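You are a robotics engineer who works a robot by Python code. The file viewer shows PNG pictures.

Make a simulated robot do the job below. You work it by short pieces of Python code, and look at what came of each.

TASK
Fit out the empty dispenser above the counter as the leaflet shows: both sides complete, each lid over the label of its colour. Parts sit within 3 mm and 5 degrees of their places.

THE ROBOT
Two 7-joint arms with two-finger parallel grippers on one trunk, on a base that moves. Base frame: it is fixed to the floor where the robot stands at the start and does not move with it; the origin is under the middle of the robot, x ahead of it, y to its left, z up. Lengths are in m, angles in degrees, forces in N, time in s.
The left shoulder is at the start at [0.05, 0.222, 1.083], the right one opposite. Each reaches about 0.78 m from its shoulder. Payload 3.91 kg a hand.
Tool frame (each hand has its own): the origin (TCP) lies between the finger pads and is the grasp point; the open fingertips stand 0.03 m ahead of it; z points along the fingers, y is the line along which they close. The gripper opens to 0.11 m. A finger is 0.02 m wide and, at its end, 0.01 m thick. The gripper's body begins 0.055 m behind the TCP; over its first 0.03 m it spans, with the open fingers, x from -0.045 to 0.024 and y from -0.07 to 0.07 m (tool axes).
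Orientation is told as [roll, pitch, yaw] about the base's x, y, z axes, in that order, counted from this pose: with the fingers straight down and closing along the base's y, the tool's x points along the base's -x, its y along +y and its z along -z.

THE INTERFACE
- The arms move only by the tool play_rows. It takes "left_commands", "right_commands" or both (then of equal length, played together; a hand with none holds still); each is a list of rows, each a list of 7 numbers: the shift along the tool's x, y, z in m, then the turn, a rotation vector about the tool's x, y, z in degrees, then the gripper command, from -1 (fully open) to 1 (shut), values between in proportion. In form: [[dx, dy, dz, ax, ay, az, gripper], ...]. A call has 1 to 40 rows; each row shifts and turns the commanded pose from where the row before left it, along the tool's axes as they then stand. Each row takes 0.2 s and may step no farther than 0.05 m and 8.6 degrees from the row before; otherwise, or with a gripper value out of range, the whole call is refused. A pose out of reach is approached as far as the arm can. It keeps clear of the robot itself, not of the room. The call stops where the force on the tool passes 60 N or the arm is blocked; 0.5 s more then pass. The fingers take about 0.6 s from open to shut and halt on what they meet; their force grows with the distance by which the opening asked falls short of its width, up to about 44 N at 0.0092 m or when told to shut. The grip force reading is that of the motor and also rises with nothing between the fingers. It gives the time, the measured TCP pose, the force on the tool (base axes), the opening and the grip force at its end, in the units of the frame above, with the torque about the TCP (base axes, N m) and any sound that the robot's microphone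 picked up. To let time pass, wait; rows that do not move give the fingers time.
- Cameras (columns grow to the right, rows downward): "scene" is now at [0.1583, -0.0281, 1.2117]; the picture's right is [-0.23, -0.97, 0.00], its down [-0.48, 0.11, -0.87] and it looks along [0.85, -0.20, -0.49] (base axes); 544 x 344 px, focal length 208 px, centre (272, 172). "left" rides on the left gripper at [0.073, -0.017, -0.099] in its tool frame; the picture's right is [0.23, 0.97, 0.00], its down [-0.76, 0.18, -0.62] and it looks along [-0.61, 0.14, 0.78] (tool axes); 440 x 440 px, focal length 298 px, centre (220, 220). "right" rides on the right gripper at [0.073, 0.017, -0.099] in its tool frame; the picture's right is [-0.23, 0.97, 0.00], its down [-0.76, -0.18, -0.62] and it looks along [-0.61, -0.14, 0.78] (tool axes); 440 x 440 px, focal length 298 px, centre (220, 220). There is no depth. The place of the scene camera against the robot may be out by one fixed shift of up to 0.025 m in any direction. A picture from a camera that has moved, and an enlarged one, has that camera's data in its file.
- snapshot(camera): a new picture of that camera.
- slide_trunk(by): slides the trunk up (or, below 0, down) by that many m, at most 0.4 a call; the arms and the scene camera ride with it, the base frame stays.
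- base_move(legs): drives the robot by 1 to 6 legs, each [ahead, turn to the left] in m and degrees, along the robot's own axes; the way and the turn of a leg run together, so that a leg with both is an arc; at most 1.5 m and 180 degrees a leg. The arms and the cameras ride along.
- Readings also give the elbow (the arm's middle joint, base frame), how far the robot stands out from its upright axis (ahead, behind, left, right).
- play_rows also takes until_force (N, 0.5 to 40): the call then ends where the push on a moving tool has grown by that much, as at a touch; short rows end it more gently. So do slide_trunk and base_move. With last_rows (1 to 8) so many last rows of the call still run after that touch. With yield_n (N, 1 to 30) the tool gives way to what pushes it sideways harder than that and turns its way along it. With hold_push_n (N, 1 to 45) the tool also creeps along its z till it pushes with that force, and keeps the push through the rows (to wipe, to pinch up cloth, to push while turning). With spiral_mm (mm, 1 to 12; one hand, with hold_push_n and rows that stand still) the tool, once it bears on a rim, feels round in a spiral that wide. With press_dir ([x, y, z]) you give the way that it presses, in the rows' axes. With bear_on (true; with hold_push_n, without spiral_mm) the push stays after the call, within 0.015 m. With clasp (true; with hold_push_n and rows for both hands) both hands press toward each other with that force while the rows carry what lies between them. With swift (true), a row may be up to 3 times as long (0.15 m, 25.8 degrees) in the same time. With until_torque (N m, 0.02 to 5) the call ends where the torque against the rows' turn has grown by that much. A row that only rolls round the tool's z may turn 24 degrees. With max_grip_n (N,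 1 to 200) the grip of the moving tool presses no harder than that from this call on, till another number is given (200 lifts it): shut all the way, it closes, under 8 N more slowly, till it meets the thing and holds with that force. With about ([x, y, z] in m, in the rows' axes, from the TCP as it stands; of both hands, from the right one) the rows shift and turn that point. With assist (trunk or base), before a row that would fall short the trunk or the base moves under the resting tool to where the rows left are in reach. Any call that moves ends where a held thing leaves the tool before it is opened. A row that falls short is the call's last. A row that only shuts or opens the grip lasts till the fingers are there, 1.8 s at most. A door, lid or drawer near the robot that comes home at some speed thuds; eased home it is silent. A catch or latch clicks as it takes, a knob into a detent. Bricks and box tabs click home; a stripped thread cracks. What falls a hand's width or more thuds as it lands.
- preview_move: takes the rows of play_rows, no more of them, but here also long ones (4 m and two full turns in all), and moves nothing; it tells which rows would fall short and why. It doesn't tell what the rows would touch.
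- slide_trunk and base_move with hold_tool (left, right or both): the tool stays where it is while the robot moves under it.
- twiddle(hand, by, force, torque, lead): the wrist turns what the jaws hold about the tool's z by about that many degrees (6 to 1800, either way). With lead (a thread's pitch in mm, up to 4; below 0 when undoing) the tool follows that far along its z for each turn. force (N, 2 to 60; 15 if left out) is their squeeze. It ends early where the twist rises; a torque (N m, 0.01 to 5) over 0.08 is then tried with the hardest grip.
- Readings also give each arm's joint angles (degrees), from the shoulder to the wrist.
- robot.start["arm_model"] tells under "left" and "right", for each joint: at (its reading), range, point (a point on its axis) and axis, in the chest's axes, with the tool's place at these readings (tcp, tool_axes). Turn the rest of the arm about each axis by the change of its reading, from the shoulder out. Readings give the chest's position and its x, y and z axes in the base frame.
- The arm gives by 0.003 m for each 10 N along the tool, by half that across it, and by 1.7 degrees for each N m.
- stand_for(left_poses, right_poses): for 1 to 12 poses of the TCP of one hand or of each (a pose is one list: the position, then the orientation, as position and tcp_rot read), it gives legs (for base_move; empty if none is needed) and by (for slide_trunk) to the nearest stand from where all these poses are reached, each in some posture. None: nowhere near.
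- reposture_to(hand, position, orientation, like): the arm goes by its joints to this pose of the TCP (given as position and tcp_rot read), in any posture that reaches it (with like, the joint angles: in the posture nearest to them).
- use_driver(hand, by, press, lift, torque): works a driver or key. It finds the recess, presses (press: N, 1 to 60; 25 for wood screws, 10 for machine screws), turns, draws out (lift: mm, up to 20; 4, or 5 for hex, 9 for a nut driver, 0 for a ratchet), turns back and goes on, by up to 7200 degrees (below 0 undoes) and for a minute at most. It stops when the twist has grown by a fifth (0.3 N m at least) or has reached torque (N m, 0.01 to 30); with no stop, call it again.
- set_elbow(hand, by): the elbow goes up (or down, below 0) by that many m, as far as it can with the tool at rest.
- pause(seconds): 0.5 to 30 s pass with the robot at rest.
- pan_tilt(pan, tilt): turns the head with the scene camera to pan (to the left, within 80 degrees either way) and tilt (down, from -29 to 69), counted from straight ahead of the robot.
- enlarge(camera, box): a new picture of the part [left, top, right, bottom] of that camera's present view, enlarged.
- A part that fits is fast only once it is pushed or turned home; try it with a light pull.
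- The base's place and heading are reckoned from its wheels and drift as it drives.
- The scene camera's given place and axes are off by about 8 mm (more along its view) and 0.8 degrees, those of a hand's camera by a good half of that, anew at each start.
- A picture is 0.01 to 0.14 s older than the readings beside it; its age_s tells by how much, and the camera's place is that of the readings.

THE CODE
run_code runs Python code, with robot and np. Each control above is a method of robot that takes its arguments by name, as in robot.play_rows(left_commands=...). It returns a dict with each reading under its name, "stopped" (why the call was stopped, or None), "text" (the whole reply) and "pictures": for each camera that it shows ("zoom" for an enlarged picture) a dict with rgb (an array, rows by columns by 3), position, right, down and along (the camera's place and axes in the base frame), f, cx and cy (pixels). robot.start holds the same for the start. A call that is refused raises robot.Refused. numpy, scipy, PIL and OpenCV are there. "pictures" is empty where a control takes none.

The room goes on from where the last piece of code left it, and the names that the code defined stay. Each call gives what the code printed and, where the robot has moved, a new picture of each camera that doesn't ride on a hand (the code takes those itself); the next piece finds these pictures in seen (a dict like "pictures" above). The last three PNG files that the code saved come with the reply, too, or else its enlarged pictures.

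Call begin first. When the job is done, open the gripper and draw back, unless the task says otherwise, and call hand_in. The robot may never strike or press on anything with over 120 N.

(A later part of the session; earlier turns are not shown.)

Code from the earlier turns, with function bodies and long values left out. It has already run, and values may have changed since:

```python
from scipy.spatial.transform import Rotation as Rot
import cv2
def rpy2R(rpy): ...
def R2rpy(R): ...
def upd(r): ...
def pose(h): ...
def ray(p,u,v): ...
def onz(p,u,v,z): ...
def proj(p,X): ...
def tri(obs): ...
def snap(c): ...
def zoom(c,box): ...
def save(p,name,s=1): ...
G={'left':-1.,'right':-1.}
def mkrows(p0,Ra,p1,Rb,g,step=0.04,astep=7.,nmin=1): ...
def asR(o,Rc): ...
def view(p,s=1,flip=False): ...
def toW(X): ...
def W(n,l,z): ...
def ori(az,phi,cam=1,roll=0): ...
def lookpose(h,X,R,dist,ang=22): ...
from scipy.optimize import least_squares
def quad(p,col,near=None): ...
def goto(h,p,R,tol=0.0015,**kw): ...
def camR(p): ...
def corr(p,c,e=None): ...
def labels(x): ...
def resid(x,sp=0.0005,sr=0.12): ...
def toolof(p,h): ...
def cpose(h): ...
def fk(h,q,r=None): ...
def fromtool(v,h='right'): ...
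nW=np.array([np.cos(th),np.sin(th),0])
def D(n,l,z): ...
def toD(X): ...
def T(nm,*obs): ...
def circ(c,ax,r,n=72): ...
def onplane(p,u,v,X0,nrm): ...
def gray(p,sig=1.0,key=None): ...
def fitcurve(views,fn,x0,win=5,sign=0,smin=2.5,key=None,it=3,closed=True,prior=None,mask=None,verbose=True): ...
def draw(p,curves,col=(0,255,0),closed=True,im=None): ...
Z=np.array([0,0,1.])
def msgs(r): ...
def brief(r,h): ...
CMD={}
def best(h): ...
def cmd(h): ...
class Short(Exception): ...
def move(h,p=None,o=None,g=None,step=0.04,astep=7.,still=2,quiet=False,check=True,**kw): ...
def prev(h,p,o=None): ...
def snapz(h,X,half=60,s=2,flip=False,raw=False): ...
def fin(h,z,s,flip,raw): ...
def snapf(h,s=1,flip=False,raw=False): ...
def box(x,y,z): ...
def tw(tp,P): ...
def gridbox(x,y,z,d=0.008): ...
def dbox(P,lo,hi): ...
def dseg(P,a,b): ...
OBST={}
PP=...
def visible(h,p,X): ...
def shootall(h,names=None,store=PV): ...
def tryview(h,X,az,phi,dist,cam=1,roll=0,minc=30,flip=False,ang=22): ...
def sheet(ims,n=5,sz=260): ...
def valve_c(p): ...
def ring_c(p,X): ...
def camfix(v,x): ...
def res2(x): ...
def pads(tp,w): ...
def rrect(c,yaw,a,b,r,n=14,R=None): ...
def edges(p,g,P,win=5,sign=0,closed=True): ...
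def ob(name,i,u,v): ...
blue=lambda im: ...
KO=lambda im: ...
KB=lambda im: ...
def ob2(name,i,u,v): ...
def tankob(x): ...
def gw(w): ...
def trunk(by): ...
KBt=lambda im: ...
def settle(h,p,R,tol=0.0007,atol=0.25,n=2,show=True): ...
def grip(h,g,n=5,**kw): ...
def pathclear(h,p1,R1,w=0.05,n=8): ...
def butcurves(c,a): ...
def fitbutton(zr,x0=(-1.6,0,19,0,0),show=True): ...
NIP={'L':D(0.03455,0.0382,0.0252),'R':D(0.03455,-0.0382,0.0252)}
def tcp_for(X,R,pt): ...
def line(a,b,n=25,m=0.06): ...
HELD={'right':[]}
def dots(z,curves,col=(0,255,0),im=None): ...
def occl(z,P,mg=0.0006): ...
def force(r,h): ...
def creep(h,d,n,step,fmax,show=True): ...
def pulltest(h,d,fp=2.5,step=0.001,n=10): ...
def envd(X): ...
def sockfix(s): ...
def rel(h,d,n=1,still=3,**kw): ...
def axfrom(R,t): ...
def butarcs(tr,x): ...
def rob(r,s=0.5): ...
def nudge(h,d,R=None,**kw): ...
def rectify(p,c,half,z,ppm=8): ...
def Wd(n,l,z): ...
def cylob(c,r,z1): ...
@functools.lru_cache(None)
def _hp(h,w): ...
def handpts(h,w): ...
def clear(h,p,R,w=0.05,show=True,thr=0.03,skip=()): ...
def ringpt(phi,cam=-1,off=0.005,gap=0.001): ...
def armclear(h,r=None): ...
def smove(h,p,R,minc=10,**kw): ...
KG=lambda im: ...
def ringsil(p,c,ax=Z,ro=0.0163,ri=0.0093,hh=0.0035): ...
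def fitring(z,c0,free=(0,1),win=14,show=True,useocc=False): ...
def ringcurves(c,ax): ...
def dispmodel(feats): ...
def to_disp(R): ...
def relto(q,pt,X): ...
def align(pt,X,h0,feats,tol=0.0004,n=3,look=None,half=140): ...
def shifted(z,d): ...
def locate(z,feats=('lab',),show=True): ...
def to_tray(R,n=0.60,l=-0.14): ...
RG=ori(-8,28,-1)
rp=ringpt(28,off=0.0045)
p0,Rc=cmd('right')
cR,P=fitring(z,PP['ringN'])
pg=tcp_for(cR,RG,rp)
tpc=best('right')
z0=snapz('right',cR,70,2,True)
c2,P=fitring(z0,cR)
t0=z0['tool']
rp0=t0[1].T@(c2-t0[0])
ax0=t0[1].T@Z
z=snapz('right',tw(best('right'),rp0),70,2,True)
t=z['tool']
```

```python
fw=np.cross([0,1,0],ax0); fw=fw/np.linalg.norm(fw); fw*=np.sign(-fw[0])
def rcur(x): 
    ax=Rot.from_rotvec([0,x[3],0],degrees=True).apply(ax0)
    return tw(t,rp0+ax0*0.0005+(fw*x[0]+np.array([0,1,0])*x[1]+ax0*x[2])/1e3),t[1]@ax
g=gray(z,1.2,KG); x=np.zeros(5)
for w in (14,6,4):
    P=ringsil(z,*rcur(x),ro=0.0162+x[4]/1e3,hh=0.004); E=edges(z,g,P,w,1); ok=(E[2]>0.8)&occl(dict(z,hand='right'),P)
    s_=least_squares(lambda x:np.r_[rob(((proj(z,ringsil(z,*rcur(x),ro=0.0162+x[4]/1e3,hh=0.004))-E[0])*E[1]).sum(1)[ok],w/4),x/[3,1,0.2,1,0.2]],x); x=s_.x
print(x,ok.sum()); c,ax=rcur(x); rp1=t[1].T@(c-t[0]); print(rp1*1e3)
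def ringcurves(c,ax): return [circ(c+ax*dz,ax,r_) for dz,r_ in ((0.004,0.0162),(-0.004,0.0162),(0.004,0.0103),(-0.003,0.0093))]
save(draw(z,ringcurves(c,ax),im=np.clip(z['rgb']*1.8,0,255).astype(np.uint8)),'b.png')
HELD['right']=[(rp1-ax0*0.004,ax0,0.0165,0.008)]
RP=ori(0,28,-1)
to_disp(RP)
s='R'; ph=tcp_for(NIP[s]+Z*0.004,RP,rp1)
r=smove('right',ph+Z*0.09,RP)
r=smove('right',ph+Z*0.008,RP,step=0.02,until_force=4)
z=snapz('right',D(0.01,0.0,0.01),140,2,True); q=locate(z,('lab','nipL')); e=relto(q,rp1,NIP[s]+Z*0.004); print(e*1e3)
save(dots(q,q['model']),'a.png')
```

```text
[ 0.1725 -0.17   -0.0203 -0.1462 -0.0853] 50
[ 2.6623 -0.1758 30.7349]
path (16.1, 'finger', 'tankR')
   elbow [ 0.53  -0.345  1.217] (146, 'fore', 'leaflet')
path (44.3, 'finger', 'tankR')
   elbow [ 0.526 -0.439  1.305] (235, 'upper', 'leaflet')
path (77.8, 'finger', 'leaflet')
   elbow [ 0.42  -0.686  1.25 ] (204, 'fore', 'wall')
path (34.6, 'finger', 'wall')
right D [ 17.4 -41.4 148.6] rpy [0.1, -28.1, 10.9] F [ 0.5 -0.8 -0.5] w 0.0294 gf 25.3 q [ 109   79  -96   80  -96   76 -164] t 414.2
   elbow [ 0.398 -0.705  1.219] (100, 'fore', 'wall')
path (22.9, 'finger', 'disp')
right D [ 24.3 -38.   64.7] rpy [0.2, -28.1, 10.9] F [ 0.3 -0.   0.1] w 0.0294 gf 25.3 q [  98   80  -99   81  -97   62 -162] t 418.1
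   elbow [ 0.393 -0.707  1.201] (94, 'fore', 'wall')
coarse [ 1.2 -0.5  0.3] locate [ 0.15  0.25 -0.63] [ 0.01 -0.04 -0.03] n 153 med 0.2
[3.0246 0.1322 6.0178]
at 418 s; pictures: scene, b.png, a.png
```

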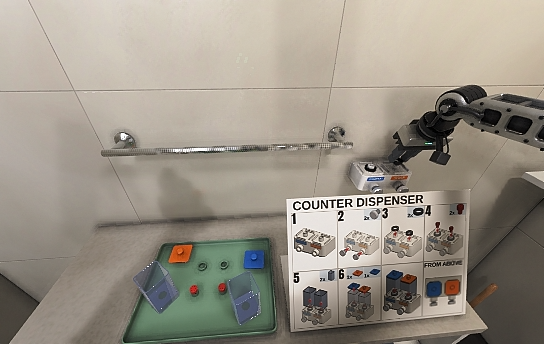

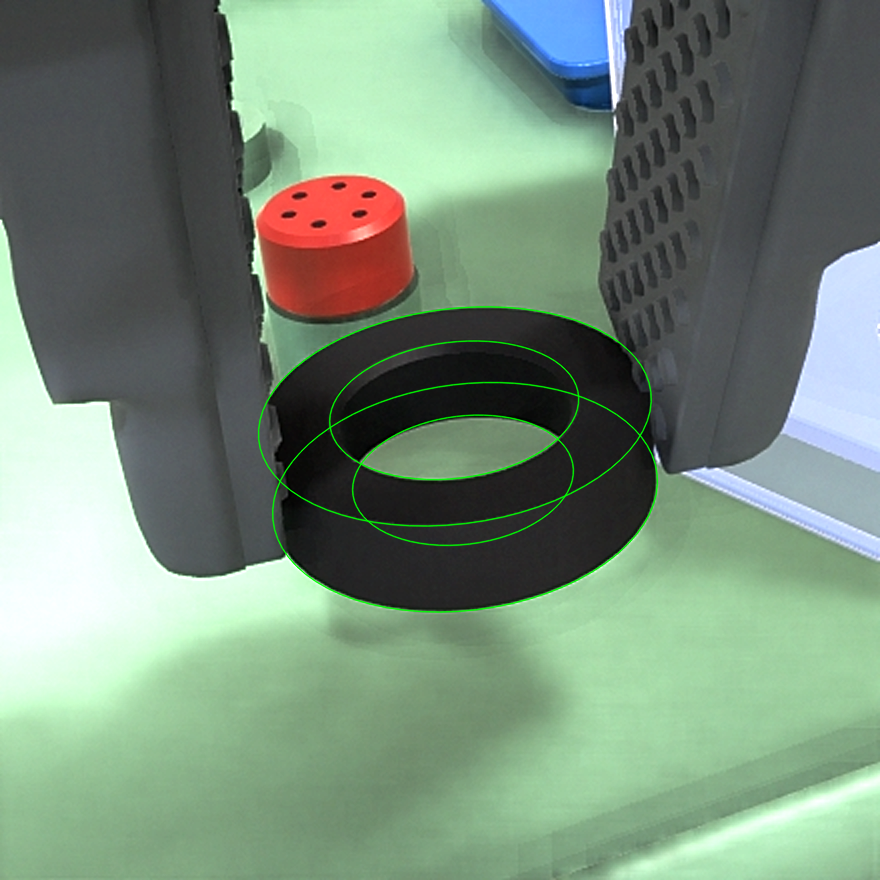

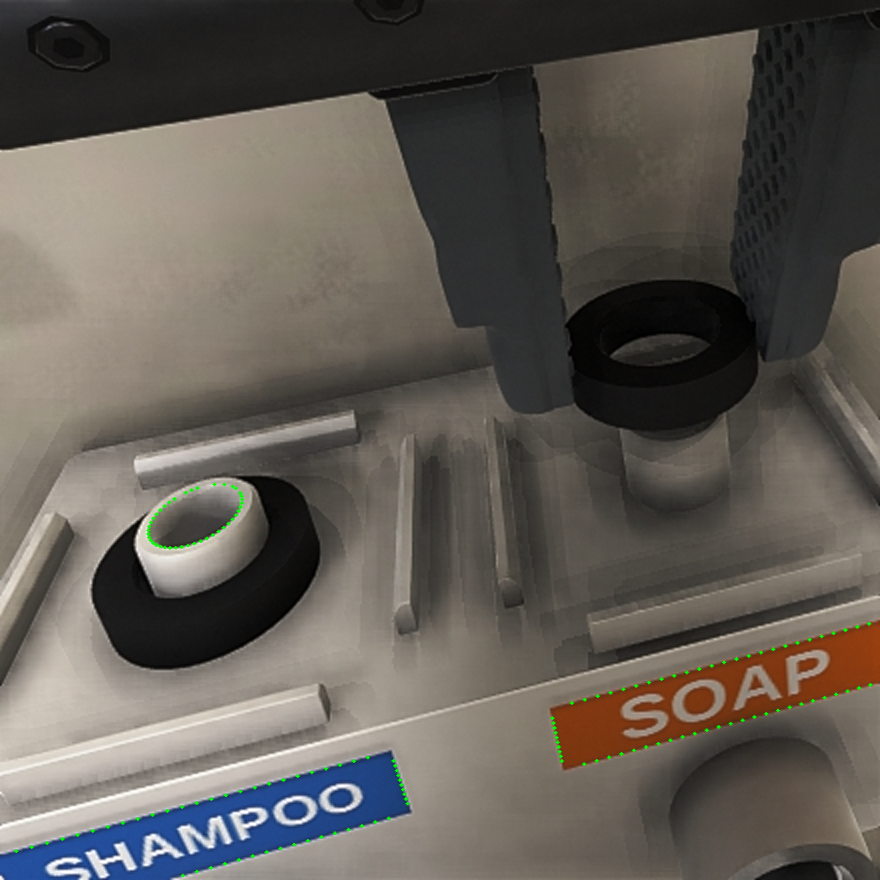

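```python
def insert(h,d,n,step,fmax,gain=0.00022,maxlat=0.0025):
    d=np.array(d,float)/np.linalg.norm(d); tot=0; lat=np.zeros(3); acc=np.zeros(3); heard=[]
    for i in range(n):
        p0,Rc=cmd(h); mv=d*step+lat; s=Rc.T@mv
        r=upd(robot.play_rows(**{h+'_commands':[[*map(float,s),0,0,0,G[h]]]+[[0,0,0,0,0,0,G[h]]]*3}))
        CMD[h]=None if r['stopped'] else (p0+mv,Rc); tot+=step; F=np.array(r.get(h+'_mean force',r[h+'_wrist_force'])); heard+=msgs(r)
        print('%.1f'%(tot*1e3),(toD(r[h+'_position'])*1e3).round(1),'F',toW(F).round(1),'T',toW(r[h+'_torque']).round(2),r[h+'_grip_width'],msgs(r))
        Fl=F-d*(F@d); lat=Fl*gain if np.linalg.norm(Fl)>0.9 else np.zeros(3)
        if np.linalg.norm(lat)>0.0007: lat*=0.0007/np.linalg.norm(lat)
        if np.linalg.norm(acc+lat)>maxlat: lat=np.zeros(3)
        acc+=lat
        if r['stopped'] or -F@d>fmax or np.linalg.norm(Fl)>8: break
    print('side shift',(toW(acc)*1e3).round(1)); return r
q,e=align(rp1,NIP[s]+Z*0.004,0.002,('lab','nipL'),n=4)
assert np.hypot(e[0],e[1])<0.0008
r=insert('right',-Z,14,0.0015,5)
z=snapz('right',D(0.01,0.0,0.01),140,2,True); save(z,'a.png'); q=locate(z,('lab','nipL')); print(relto(q,rp1,NIP[s]-Z*0.010)*1e3)
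```

```text
coarse [ 1.2 -0.5  0.3] locate [ 0.14  0.25 -0.62] [ 0.01 -0.04 -0.03] n 150 med 0.2
 off [3.02 0.13 6.03]
coarse [ 0.6 -0.9 -0.8] locate [ 0.18  0.47 -0.51] [ 0.03 -0.04 -0.05] n 167 med 0.16
 off [ 0.42 -0.97  2.61]
coarse [ 1.  -0.4 -0.2] locate [ 0.17  0.48 -0.3 ] [-0.04 -0.07  0.04] n 168 med 0.19
 off [-0.33  0.74  1.16]
coarse [ 1.  -0.7 -0.1] locate [ 0.32  0.58 -0.49] [ 0.   -0.07 -0.02] n 174 med 0.21
 off [-0.48 -0.53  2.56]
1.5 [ 20.2 -39.5  58.2] F [ 0.1 -0.3 -0. ] T [-0.01  0.01  0.  ] 0.0294 []
3.0 [ 21.8 -38.8  57.8] F [ 0.2 -0.6 -0.2] T [-0.04  0.03  0.02] 0.0294 []
4.5 [ 21.  -37.8  56.7] F [-0.3 -0.2 -0.1] T [-0.   -0.01  0.01] 0.0294 []
6.0 [ 22.4 -38.8  53.7] F [-0.  -0.1  0.3] T [0.03 0.   0.  ] 0.0294 []
7.5 [ 21.  -38.8  52.8] F [ 0.3 -0.1  0. ] T [ 0.01  0.03 -0.01] 0.0294 []
9.0 [ 21.7 -38.9  51.4] F [ 0.2 -0.2 -0.2] T [-0.03  0.03 -0.01] 0.0294 []
10.5 [ 21.9 -39.5  49.9] F [-0.3  0.4  0.1] T [ 0.02 -0.01  0.01] 0.0294 []
12.0 [ 22.1 -37.8  48.9] F [0.3 0.2 0. ] T [ 0.02 -0.    0.03] 0.0294 []
13.5 [ 20.9 -37.8  47.6] F [-0.1  0.1  0.2] T [ 0.01 -0.03  0.03] 0.0294 []
15.0 [ 21.6 -39.4  46. ] F [-0.1  0.1  0.2] T [ 0.01 -0.01  0.03] 0.0294 []
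16.5 [ 21.6 -38.7  44.3] F [-0.4  0.2  0.2] T [0.   0.01 0.02] 0.0294 []
18.0 [ 21.5 -38.6  43.9] F [ 0.2 -0.5  1.4] T [ 0.03 -0.01  0.01] 0.0294 []
19.5 [ 21.5 -38.6  43.9] F [ 0.  -0.6  3.9] T [ 0.01 -0.    0.04] 0.0294 []
21.0 [ 21.4 -38.6  43.8] F [-0.4 -1.   7.2] T [-0.02  0.02 -0.02] 0.0294 []
side shift [-0.1 -0.2  0. ]
coarse [ 0.9 -0.8 -0.1] locate [ 0.35  0.35 -0.48] [ 0.   -0.08 -0.  ] n 159 med 0.31
[ 0.1043  0.1681 -0.4114]
at 434 s; pictures: scene, a.png
```

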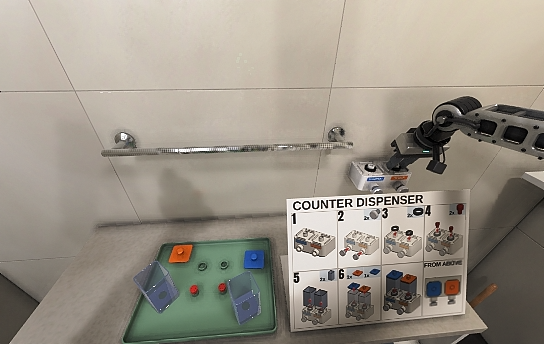

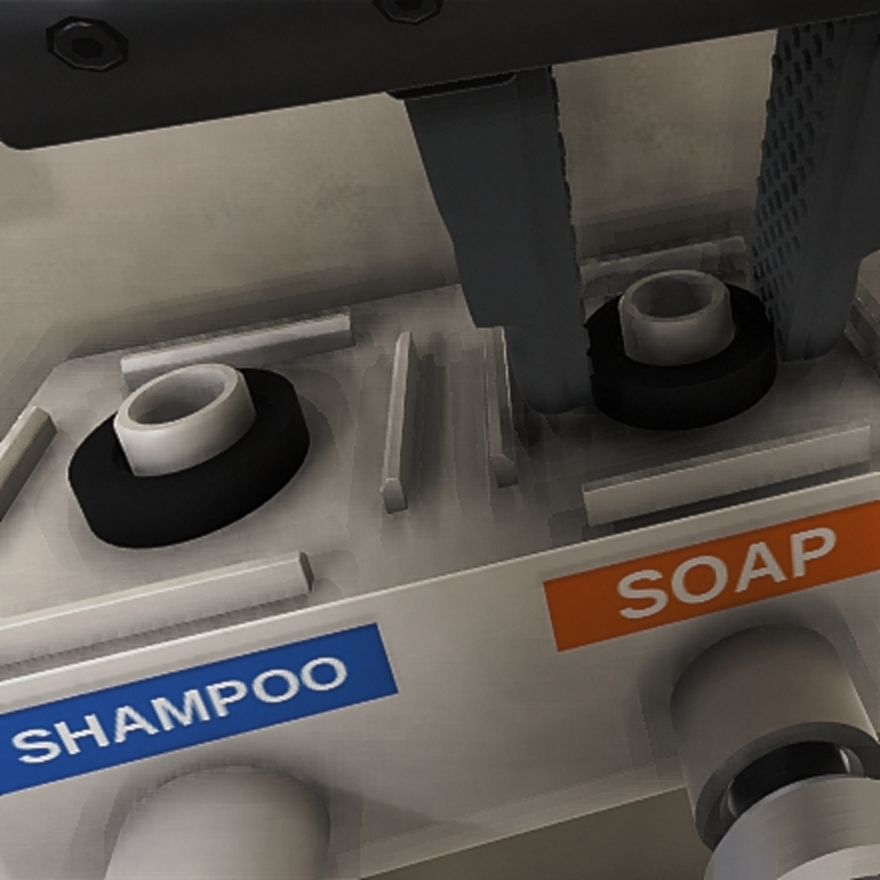

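```python
r=creep('right',Z,1,0.0022,99)
r=grip('right',gw(0.0355),5)
r=nudge('right',Z*0.03,step=0.005,until_force=6)
HELD['right']=[]
r=nudge('right',Z*0.03,step=0.01,g=gw(0.032),until_force=6)
def ringsil(p,c,ax=Z,ro=0.0162,ri=0.0093,hh=0.004):
    P=circ(c,ax,ro,72); v=p['position']-c; sg=np.sign(v@ax); v=v-ax*(v@ax); near=((P-c)@v)>0
    return P+np.where(near,-hh*sg,hh*sg)[:,None]*ax
z=snapz('right',D(0.02,0.0,0.01),110,2,True); q=locate(z,('lab','nipR','nipL'))
save(draw(q,[ringsil(q,NIP[k]-Z*0.010) for k in 'LR']),'a.png')
def toppt(phi,depth,off=0.008):
    """tool-frame place of a part's top centre, with the lowest fingertip corner 'depth' under it"""
    R=ori(0,phi,-1); return np.array([0.01,0,0.03])+R.T@(nW*off+Z*depth)
for k in ('valL','valR'):
    for phi in (12,15,20):
        print(k,phi,[(az,)+clear('right',tcp_for(PP[k],ori(az,phi,-1),toppt(phi,0.010)),ori(az,phi,-1),0.030,False,skip=[('finger','counter'),k])[::2] for az in (-70,-50,-40,-30,-20,-10,0,20,40)])
```

```text
2.2 [ 21.5 -38.6  43.9] F [ 0.3 -0.5  3.3] T [0. 0. 0.] 0.0294 []
right D [ 20.1 -38.7  42.7] rpy [0.1, -28.2, 10.9] F [-0.7 -1.1  2.6] w 0.0355 gf 0.2 q [  96   81 -100   82  -97   59 -161] t 436.2
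right D [ 19.4 -39.   71.7] rpy [0.1, -28.2, 10.9] F [-0.1  0.4  0.1] w 0.0357 gf 0.0 q [  98   81  -97   82  -97   64 -162] t 438.2
right D [ 20.4 -37.4 102.7] rpy [0.1, -28.2, 10.9] F [-0.1 -0.1 -0.4] w 0.0318 gf 0.1 q [ 101   80  -95   82  -97   69 -162] t 440.0
coarse [ 0.8 -0.1 -0.6] locate [-0.   -0.04  0.03] [ 0.01 -0.03 -0.01] n 126 med 0.28
valL 12 [(-70, -5.0, 'tankL'), (-50, -6.1, 'tankL'), (-40, -6.1, 'tankL'), (-30, -6.1, 'tankL'), (-20, -6.1, 'tankL'), (-10, -6.1, 'tankL'), (0, -3.0, 'tankL'), (20, 1.8, 'tankL'), (40, 7.3, 'tankL')]
valL 15 [(-70, -8.0, 'tankL'), (-50, -8.0, 'tankL'), (-40, -8.0, 'tankL'), (-30, -8.0, 'tankL'), (-20, -8.0, 'tankL'), (-10, -6.0, 'tankL'), (0, -2.2, 'tankL'), (20, 3.6, 'tankL'), (40, 10.4, 'tankL')]
valL 20 [(-70, -11.5, 'tankL'), (-50, -11.5, 'tankL'), (-40, -11.5, 'tankL'), (-30, -11.5, 'tankL'), (-20, -9.4, 'tankL'), (-10, -6.4, 'tankL'), (0, -1.4, 'tankL'), (20, 6.3, 'tankL'), (40, 13.3, 'tankL')]
valR 12 [(-70, 2.7, 'tankR'), (-50, 1.4, 'tankR'), (-40, -1.6, 'tankR'), (-30, -3.2, 'tankR'), (-20, -6.3, 'tankR'), (-10, -6.3, 'tankR'), (0, -6.3, 'tankR'), (20, -6.3, 'tankR'), (40, -3.9, 'tankR')]
valR 15 [(-70, -1.9, 'tankL'), (-50, 1.5, 'tankR'), (-40, -0.4, 'tankR'), (-30, -4.2, 'tankR'), (-20, -6.2, 'tankR'), (-10, -8.1, 'tankR'), (0, -8.1, 'tankR'), (20, -8.1, 'tankR'), (40, -5.7, 'tankR')]
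valR 20 [(-70, -13.0, 'tankL'), (-50, 1.6, 'tankR'), (-40, 0.6, 'tankR'), (-30, -4.1, 'tankR'), (-20, -6.6, 'tankR'), (-10, -11.7, 'tankR'), (0, -11.7, 'tankR'), (20, -11.7, 'tankR'), (40, -11.7, 'tankR')]
at 440 s; pictures: scene, a.png
```

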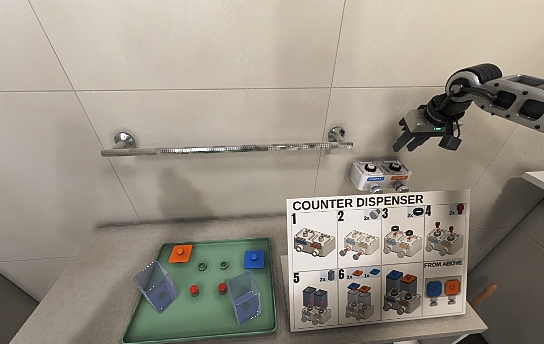

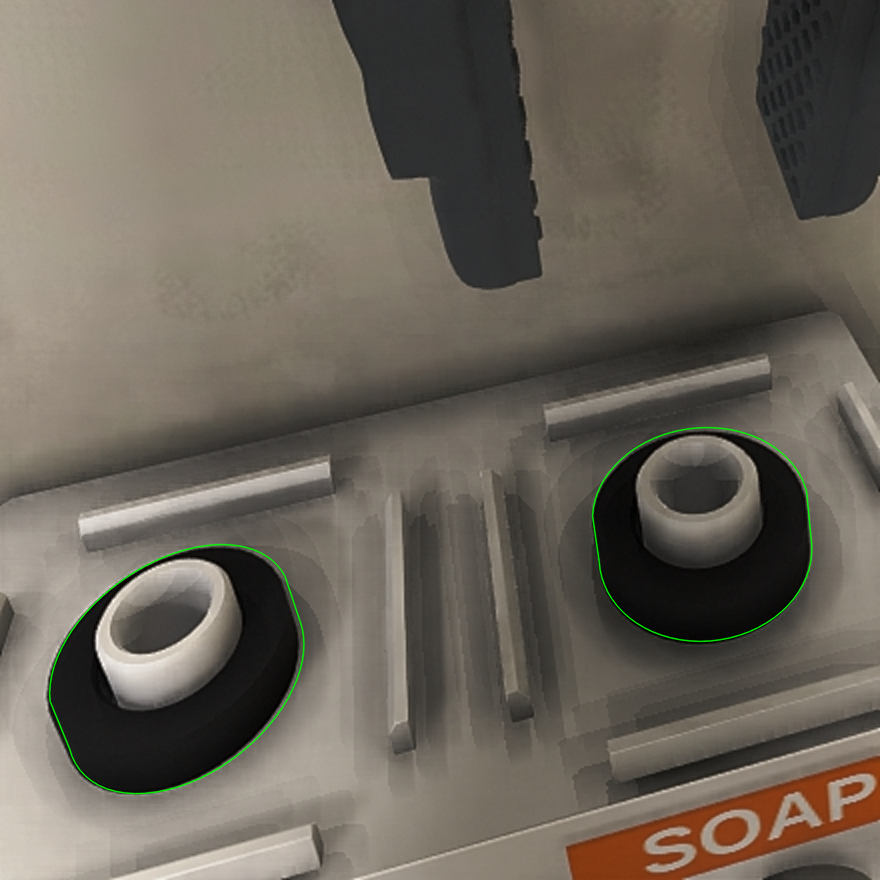

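```python
for k,azs in (('valL',(45,55,65,75)),('valR',(-160,-145,-130,-115,-100,-85,55,65,75))):
    for phi in (15,20):
        print(k,phi,[(az,)+clear('right',tcp_for(PP[k],ori(az,phi,-1),toppt(phi,0.010)),ori(az,phi,-1),0.030,False,skip=[('finger','counter'),k])[::2] for az in azs])
def flat(R):
    return [float(x) for x in R2rpy(R)]
for k,az,phi in (('valL',55,18),('valR',-125,18)):
    R=ori(az,phi,-1); print(robot.stand_for(right_poses=[[*map(float,tcp_for(PP[k],R,toppt(phi,0.01))),*flat(R)]])['text'])
```

```text
valL 15 [(45, 10.7, 'tankL'), (55, -2.0, 'tankR'), (65, -2.0, 'tankR'), (75, -2.0, 'tankR')]
valL 20 [(45, 15.0, 'tankR'), (55, -6.4, 'tankR'), (65, -13.0, 'tankR'), (75, -13.0, 'tankR')]
valR 15 [(-160, 14.0, 'tankR'), (-145, 16.7, 'tankR'), (-130, 15.8, 'tankR'), (-115, 13.2, 'tankR'), (-100, -1.9, 'tankL'), (-85, -1.9, 'tankL'), (55, -7.2, 'tankR'), (65, -8.1, 'tankR'), (75, -8.1, 'tankR')]
valR 20 [(-160, 22.0, 'tankR'), (-145, 23.9, 'tankL'), (-130, 24.0, 'tankR'), (-115, 21.0, 'tankR'), (-100, -8.3, 'tankL'), (-85, -13.0, 'tankL'), (55, -11.7, 'tankR'), (65, -11.7, 'tankR'), (75, -11.7, 'tankR')]
legs: []
by: -0.1
legs: [[0.0, -90.0], [-0.075, 0.0], [0.0, 105.0]]
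by: 0.0
at 440 s; pictures: scene
```

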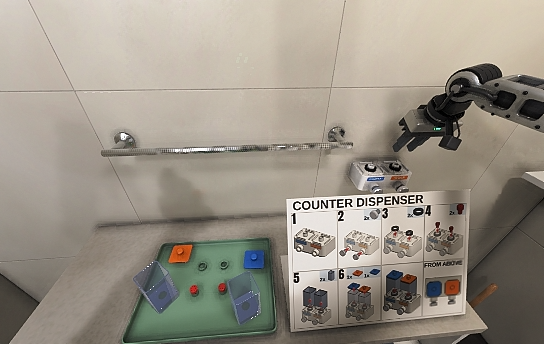

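```python
PHI=20; RG=ori(42,PHI,-1); vp=toppt(PHI,0.0098); pg=tcp_for(PP['valL'],RG,vp)
clear('right',pg,RG,0.031,skip=[('finger','counter'),'valL'])
p0,Rc=cmd('right'); r=smove('right',p0+Z*0.05,Rc,quiet=True)
r=smove('right',W(0.66,-0.45,1.16),ori(0,20,-1),quiet=True)
r=smove('right',W(0.58,-0.16,1.10),ori(25,20,-1),quiet=True)
r=smove('right',np.r_[pg[:2],0.95],RG)
prev('right',pg,RG)
r=smove('right',pg+Z*0.03,RG,step=0.02,until_force=3)
def findvalve(X,flip=True):
    z=snapz('right',X,45,1.5,flip); uv=valve_c(z); c=onz(z,*uv,X[2]); print('valve offset',(toW(c-X)*1e3).round(2)); return z,c
z,cV=findvalve(PP['valL']); save(draw(z,[circ(cV-Z*dz,Z,r_) for dz,r_ in ((0.001,0.00875),(0.011,0.00875))]),'a.png')
```

```text
[(14.0, 'finger', 'tankL'), (15.5, 'body', 'tankL'), (22.3, 'cam', 'tankR'), (26.0, 'body', 'tankR'), (27.3, 'finger', 'valR'), (28.2, 'wrist', 'tankR')]
path (37.7, 'finger', 'wall')
   elbow [ 0.396 -0.708  1.216] (99, 'fore', 'wall')
path (37.7, 'finger', 'wall')
   elbow [ 0.435 -0.676  1.25 ] (177, 'fore', 'wall')
path (64.3, 'finger', 'leaflet')
   elbow [ 0.534 -0.478  1.271] (198, 'fore', 'leaflet')
path (61.8, 'finger', 'tankL')
right D [-181.  536.  -20.] rpy [0.0, -19.9, 53.3] F [-0.   0.6 -0.5] w 0.0318 gf 0.0 q [  90    9 -103   94 -109   67 -116] t 446.2
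   elbow [ 0.545 -0.397  1.193] (120, 'fore', 'leaflet')
every row is in reach
path (13.9, 'finger', 'tankL')
right D [-180.4  535.1 -130.2] rpy [0.1, -19.9, 53.3] F [ 0.4 -0.1 -0.1] w 0.0318 gf 0.2 q [  78    6 -111   85 -120   58 -114] t 451.1
   elbow [ 0.536 -0.383  1.131] (65, 'fore', 'leaflet')
valve offset [-0.98 -0.41  0.  ]
at 451 s; pictures: scene, a.png
```

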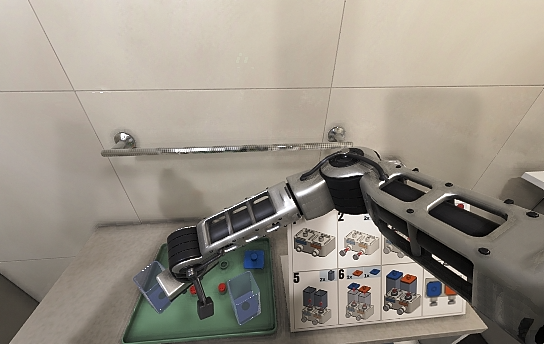

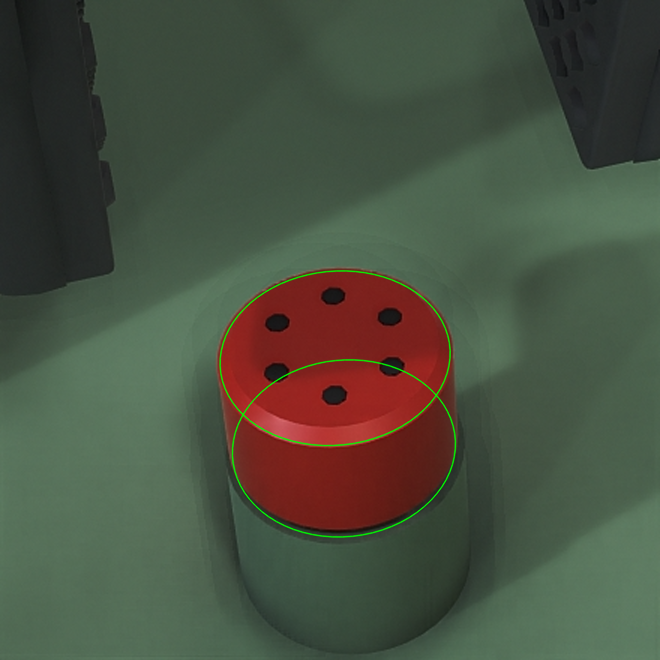

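```python
def valve_c(p):
    im=p['rgb'].astype(float); red=((im[...,0]-im[...,1])>0.45*im[...,0])&(im[...,0]>35)
    cs,hi=cv2.findContours(red.astype(np.uint8),cv2.RETR_CCOMP,cv2.CHAIN_APPROX_NONE)
    hs=[c for c,h in zip(cs,hi[0]) if h[3]>=0 and 40<cv2.contourArea(c)<1500]
    if len(hs)!=6: print('holes',len(hs)); return None
    return np.mean([[cv2.moments(c)['m10']/cv2.moments(c)['m00'],cv2.moments(c)['m01']/cv2.moments(c)['m00']] for c in hs],0)+0.5
def valcurves(c,ax): return [circ(c-ax*dz,ax,r_) for dz,r_ in ((0.001,0.0089),(0.0103,0.0089),(0.023,0.0055))]
def pickvalve(cV,RG):
    e=best('right')[0]-cmd('right')[0]; print('track',(toW(e)*1e3).round(1))
    pg=tcp_for(cV,RG,vp)-e*0.7
    r=move('right',pg,RG,step=0.01,until_force=3); assert not r['stopped']
    z,c=findvalve(cV); t=z['tool']; pt=t[1].T@(c-t[0]); print('valve in tool',pt*1e3,vp*1e3)
    if np.linalg.norm(pt-vp)>0.0009:
        nudge('right',t[1]@(pt-vp),quiet=True,still=3); z,c=findvalve(cV); t=z['tool']; pt=t[1].T@(c-t[0]); print('valve in tool',pt*1e3)
    ax=t[1].T@Z
    r=grip('right',1,8,max_grip_n=25); assert 0.013<r['right_grip_width']<0.019
    r=nudge('right',Z*0.018,step=0.004,until_force=8); assert not r['stopped']
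    r=nudge('right',Z*0.02,step=0.01,quiet=True)
    z=snapz('right',tw(best('right'),pt-ax*0.008),45,2,True); t=z['tool']
    save(draw(z,valcurves(tw(t,pt),t[1]@ax)),'a.png')
    return pt,ax,z
vt,vax,zv=pickvalve(cV,RG)
```

```text
track [ 0.9 -0.2 -2.4]
right D [-181.8  535.8 -158.4] rpy [0.1, -19.9, 53.3] F [ 0.5  0.2 -0.1] w 0.0318 gf 0.0 q [  75    5 -113   82 -122   55 -114] t 452.8
valve offset [0.83 0.52 0.  ]
valve in tool [-1.6252  0.1833 23.3687] [-0.8693 -0.     23.5272]
right D [-181.9  535.9 -158.4] rpy [0.1, -19.9, 53.3] F [ 0.1 -0.1  0.1] w 0.0165 gf 26.0 q [  75    5 -113   82 -122   55 -114] t 455.2
right D [-182.3  533.8 -139.8] rpy [0.1, -19.9, 53.3] F [-0.  -0.3  0.1] w 0.0165 gf 25.3 q [  77    5 -112   84 -121   57 -114] t 456.8
at 458 s; pictures: scene, a.png
```

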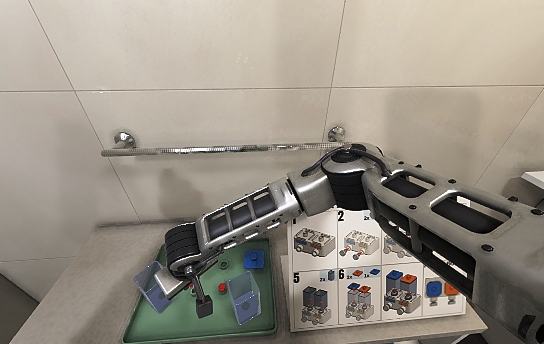

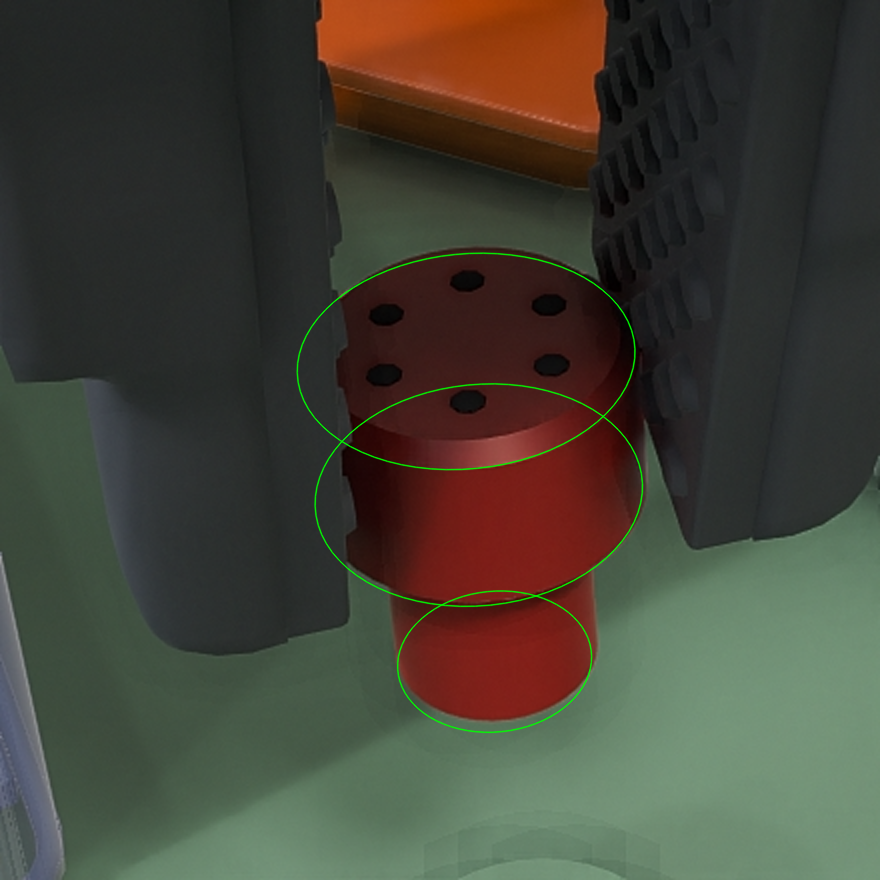

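```python
def vfix(zv,vt,vax):
    uv=valve_c(zv); t=zv['tool']
    if uv is None: return vt
    return t[1].T@(onplane(zv,*uv,tw(t,vt),t[1]@vax)-t[0])
vt=vfix(zv,vt,vax); print(vt*1e3); tipV=vt-vax*0.0235
HELD['right']=[(vt-vax*0.0105,vax,0.009,0.0105),(tipV,vax,0.006,0.014)]
RP=ori(0,20,-1); print(toW(RP@vax))
to_disp(RP)
s='L'; ph=tcp_for(NIP[s],RP,tipV)
r=smove('right',ph+Z*0.07,RP)
r=smove('right',ph+Z*0.009,RP,step=0.02,until_force=4)
q,e=align(tipV,NIP[s],0.003,('lab','nipR','nipL'),n=3,tol=0.0005)
save(dots(q,q['model']),'a.png')
```

```text
holes 7
[-1.6252  0.1833 23.3687]
[-0.0017 -0.0003  1.    ]
path (17.0, 'finger', 'tankL')
   elbow [ 0.542 -0.396  1.184] (110, 'fore', 'leaflet')
path (44.2, 'finger', 'tankL')
   elbow [ 0.534 -0.486  1.274] (201, 'fore', 'leaflet')
path (78.2, 'finger', 'leaflet')
   elbow [ 0.437 -0.673  1.251] (176, 'fore', 'wall')
path (27.2, 'finger', 'rail')
right D [ 25.7  37.8 141.1] rpy [-0.2, -20.0, 11.2] F [ 0.3 -0.5 -0.7] w 0.0162 gf 24.5 q [ 107   68  -96   79  -94   82 -155] t 464.5
   elbow [ 0.437 -0.677  1.232] (69, 'fore', 'wall')
path (25.8, 'body', 'rail')
right D [25.6 38.3 78. ] rpy [-0.2, -19.9, 11.3] F [ 0.3 -0.1 -0.4] w 0.0162 gf 24.8 q [ 100   70  -98   81  -96   74 -153] t 467.4
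   elbow [ 0.434 -0.682  1.218] (69, 'fore', 'wall')
coarse [ 1.2  0.4 -0.1] locate [ 0.05 -0.   -0.02] [ 0.02 -0.   -0.05] n 221 med 0.1
 off [1.98 1.26 8.06]
coarse [1.5 0.5 0.3] locate [ 0.19  0.   -0.09] [ 0.03  0.01 -0.  ] n 215 med 0.1
 off [-0.15  0.12  2.93]
at 469 s; pictures: scene, a.png
```

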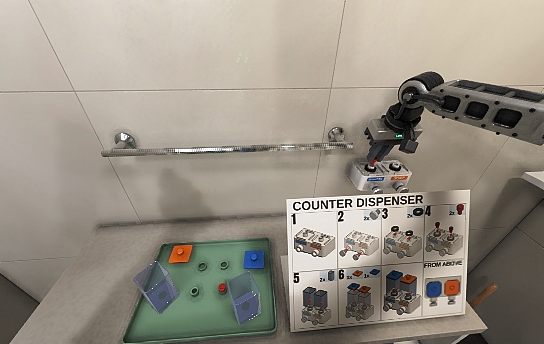

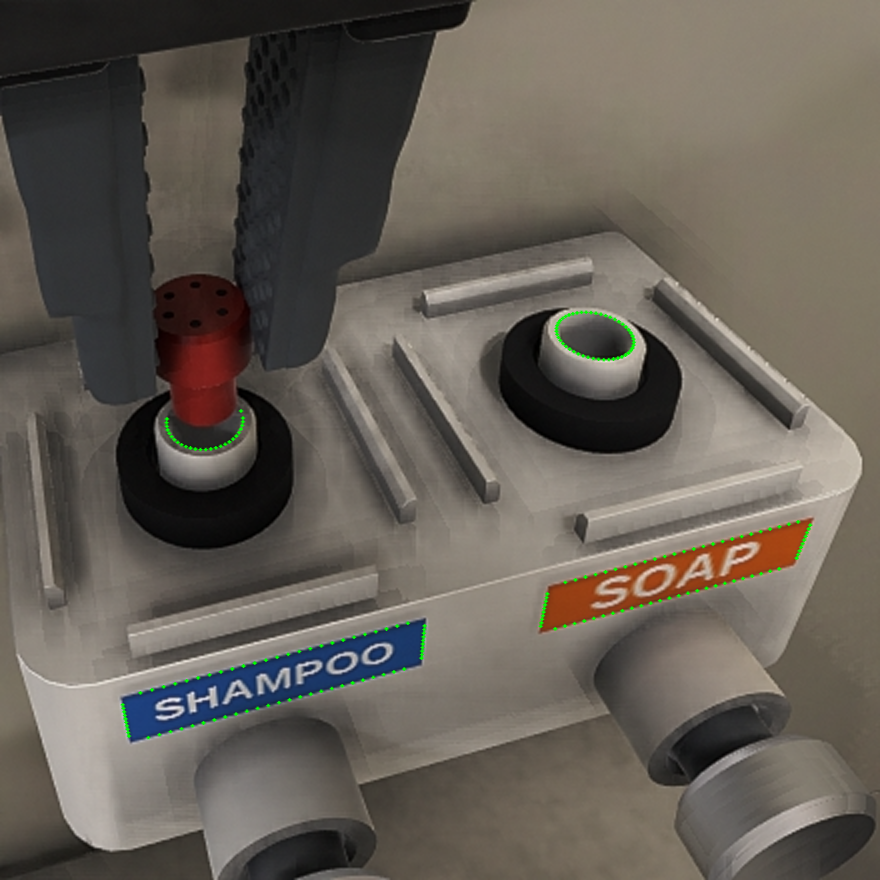

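```python
r=insert('right',-Z,16,0.0015,7)
z=snapz('right',D(0.01,0.0,0.01),140,2,True); q=locate(z,('lab','nipR')); print(relto(q,vt,NIP[s])*1e3)
z2=snapz('right',NIP[s]+Z*0.002,50,2,True); z2=shifted(z2,q['tool'][0]-z2['tool'][0]); t=z2['tool']
save(draw(z2,valcurves(tw(t,vt),t[1]@vax)[:2]+[circ(NIP[s],Z,0.008)],im=np.clip(z2['rgb']*1.5,0,255).astype(np.uint8)),'a.png')
```

```text
1.5 [23.  36.5 71.7] F [-0.   0.3  0.1] T [-0.05  0.01  0.02] 0.0162 []
3.0 [24.4 36.8 71.4] F [-0.7 -0.2  0.2] T [-0.   -0.01  0.02] 0.0162 []
4.5 [23.8 36.5 68.6] F [-0.3  0.   0.1] T [ 0.02  0.03 -0.02] 0.0162 []
6.0 [22.9 36.9 66.8] F [-0.4  0.8  0.3] T [ 0.04 -0.03 -0.01] 0.0161 []
7.5 [23.6 37.4 65.8] F [-1.4  1.2  0.3] T [0.1  0.03 0.01] 0.0161 []
9.0 [24.2 37.1 64.4] F [-0.7  0.1 -0.2] T [0.01 0.02 0.03] 0.0162 []
10.5 [23.9 37.7 62.6] F [-0.1 -0.  -0. ] T [ 0.02  0.01 -0.02] 0.0162 []
12.0 [24.8 37.5 61.8] F [-0.4 -0.1  0.3] T [ 0.04 -0.01  0.01] 0.0162 []
13.5 [24.3 36.7 60. ] F [ 0.   0.2 -0. ] T [0.   0.01 0.01] 0.0162 []
15.0 [24.2 38.2 58.6] F [-0.1 -0.4 -0.2] T [0.04 0.01 0.01] 0.0162 []
16.5 [24.2 38.4 58.5] F [0.3 0.  1.2] T [ 0.02 -0.04 -0.03] 0.0162 []
18.0 [24.1 38.5 58.5] F [ 0.2 -0.8  5.4] T [-0.03 -0.01 -0.06] 0.0161 []
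19.5 [24.1 38.5 58.5] F [ 0.2 -0.4  7.2] T [-0.   -0.01 -0.01] 0.0162 []
side shift [-0.4  0.4  0. ]
coarse [ 0.9  0.3 -0.6] locate [ 0.15 -0.   -0.3 ] [ 0.01 -0.    0.01] n 188 med 0.08
[ 0.0716  0.6123 11.1044]
at 480 s; pictures: scene, a.png
```

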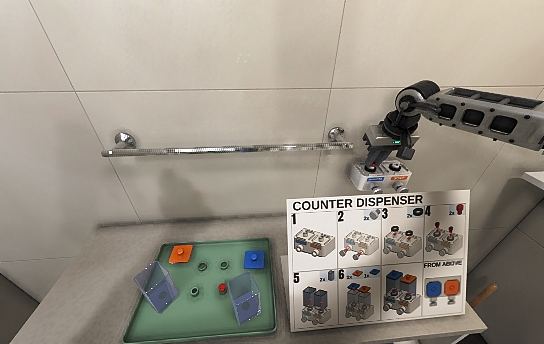

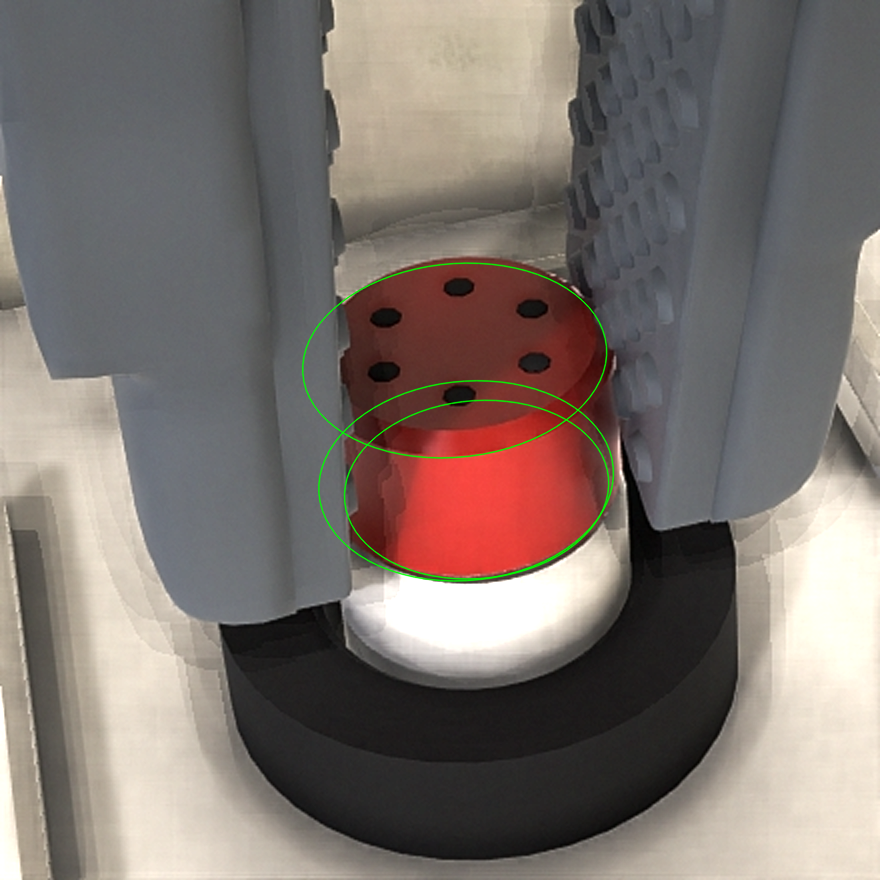

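```python
r=creep('right',-Z,3,0.0015,11)
r=creep('right',Z,1,0.0045,99)
r=grip('right',gw(0.031),5)
r=nudge('right',Z*0.03,step=0.006,until_force=6)
HELD['right']=[]
r=nudge('right',Z*0.03,step=0.015,quiet=True)
z=snapz('right',D(0.02,0.0,0.01),110,2,True); q=locate(z,('lab','nipR'))
save(draw(q,valcurves(NIP['L']+Z*0.011,Z)[:2]),'b.png')
OBST['valL']=cylob(PP['valL'],0.01,0.778)
PHI=16; RG=ori(-135,PHI,-1); vp=toppt(PHI,0.0095); pg=tcp_for(PP['valR'],RG,vp)
clear('right',pg,RG,0.031,skip=[('finger','counter'),'valR'])
p0,Rc=cmd('right'); r=smove('right',p0+Z*0.05,Rc,quiet=True)
r=smove('right',W(0.64,-0.45,1.16),ori(-20,15,-1),quiet=True)
r=smove('right',W(0.56,-0.18,1.10),ori(-80,5,-1),quiet=True)
r=smove('right',W(0.56,-0.14,1.0),RG)
prev('right',pg,RG)
```

```text
1.5 [24.  38.5 58.4] F [-0.7 -1.6 10.1] T [-0.06 -0.01  0.  ] 0.0162 []
3.0 [24.  38.5 58.4] F [-0.7 -2.1 11.9] T [-0.02 -0.08  0.  ] 0.0162 []
4.5 [24.1 38.4 58.4] F [0.1 0.8 5. ] T [ 0.04 -0.09  0.04] 0.0161 []
right D [23.9 38.2 58.7] rpy [-0.1, -20.2, 11.2] F [ 0.  -0.  -0.2] w 0.031 gf 0.0 q [  97   71  -98   82  -97   71 -152] t 484.8
right D [23.2 35.7 86.8] rpy [-0.1, -20.2, 11.2] F [-0.1  0.   0.3] w 0.031 gf 0.2 q [ 100   71  -96   82  -96   75 -153] t 486.6
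coarse [ 0.9 -0.8 -0.2] locate [ 0.21  0.05 -0.47] [ 0.01  0.   -0.  ] n 187 med 0.11
[(18.1, 'body', 'tankR'), (26.8, 'finger', 'tankR'), (28.4, 'body', 'tankL')]
path (33.0, 'body', 'wall')
   elbow [ 0.44  -0.676  1.236] (73, 'fore', 'wall')
path (33.0, 'body', 'wall')
   elbow [ 0.446 -0.667  1.255] (177, 'fore', 'wall')
path (68.0, 'finger', 'leaflet')
   elbow [ 0.54  -0.455  1.278] (202, 'fore', 'leaflet')
path (58.2, 'cam', 'rail')
right D [-182.3  471.9   29. ] rpy [0.2, -16.3, -124.1] F [-0.1  0.3 -0.1] w 0.031 gf 0.0 q [  97    6 -103   74  -70   93   37] t 495.9
   elbow [ 0.54  -0.382  1.227] (128, 'fore', 'rail')
every row is in reach
at 496 s; pictures: scene, b.png
```

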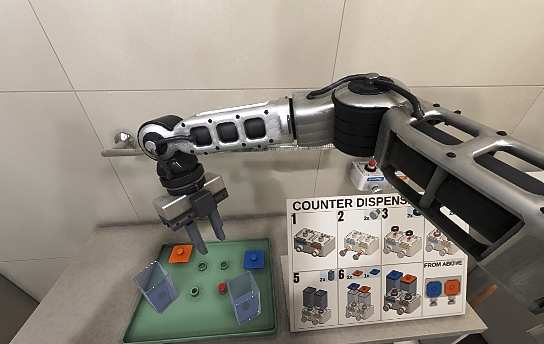

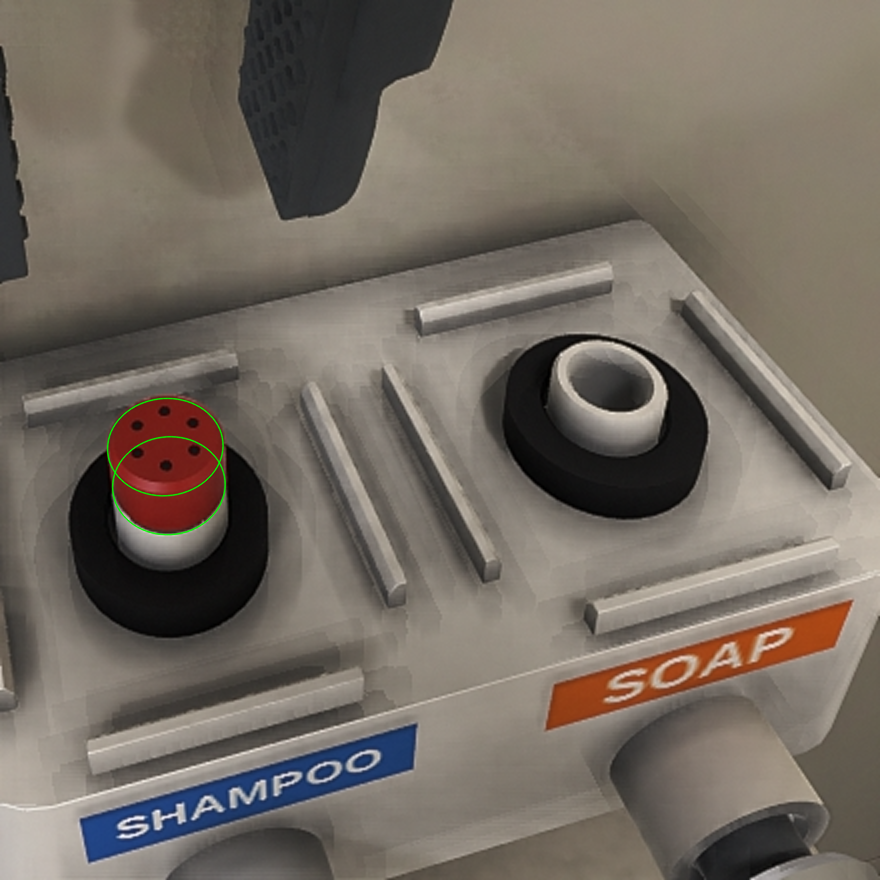

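```python
def valve_c(p):
    im=p['rgb'].astype(float); red=((im[...,0]-im[...,1])>0.42*im[...,0])&(im[...,0]>35)
    cs,hi=cv2.findContours(red.astype(np.uint8),cv2.RETR_CCOMP,cv2.CHAIN_APPROX_NONE)
    hs=[c for c,h in zip(cs,hi[0]) if h[3]>=0 and 40<cv2.contourArea(c)<1500 and cv2.contourArea(c)>0.85*cv2.contourArea(cv2.convexHull(c))]
    if len(hs)!=6: print('holes',len(hs)); return None
    return np.mean([[cv2.moments(c)['m10']/cv2.moments(c)['m00'],cv2.moments(c)['m01']/cv2.moments(c)['m00']] for c in hs],0)+0.5
r=smove('right',np.r_[pg[:2],0.90],RG)
r=smove('right',pg+Z*0.03,RG,step=0.02,until_force=3)
assert armclear('right')[0]>25
z,cV=findvalve(PP['valR'])
vt,vax,zv=pickvalve(cV,RG); print(armclear('right'))
```

```text
path (28.3, 'finger', 'tankR')
right D [-169.7  477.5  -68.1] rpy [0.3, -16.4, -124.0] F [-0.   0.  -0.4] w 0.031 gf 0.1 q [  86    2 -109   65  -77   85   32] t 497.3
   elbow [ 0.535 -0.36   1.173] (83, 'fore', 'leaflet')
path (21.4, 'finger', 'valR')
right D [-170.1  477.3 -130. ] rpy [0.3, -16.4, -124.0] F [-0.   0.2 -0.2] w 0.031 gf 0.1 q [  80   -1 -111   58  -80   81   28] t 500.2
   elbow [ 0.528 -0.349  1.133] (53, 'fore', 'leaflet')
valve offset [1.18 0.9  0.  ]
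track [ 0.9  0.2 -1.9]
right D [-169.9  477.6 -157.9] rpy [0.3, -16.4, -124.0] F [ 0.2  0.3 -0.2] w 0.031 gf 0.0 q [  76   -4 -112   52  -81   79   26] t 501.9
holes 5
Traceback (most recent call last):
  File "code94", line 12, in <module>
    vt,vax,zv=pickvalve(cV,RG); print(armclear('right'))
              ~~~~~~~~~^^^^^^^
  File "code90", line 13, in pickvalve
    z,c=findvalve(cV); t=z['tool']; pt=t[1].T@(c-t[0]); print('valve in tool',pt*1e3,vp*1e3)
        ~~~~~~~~~^^^^
  File "code89", line 11, in findvalve
    z=snapz('right',X,45,1.5,flip); uv=valve_c(z); c=onz(z,*uv,X[2]); print('valve offset',(toW(c-X)*1e3).round(2)); return z,c
                                                     ~~~^^^^^^^^^^^^
TypeError: Value after * must be an iterable, not NoneType
at 502 s; pictures: scene, 987_zoom.png, 993_zoom.png
```

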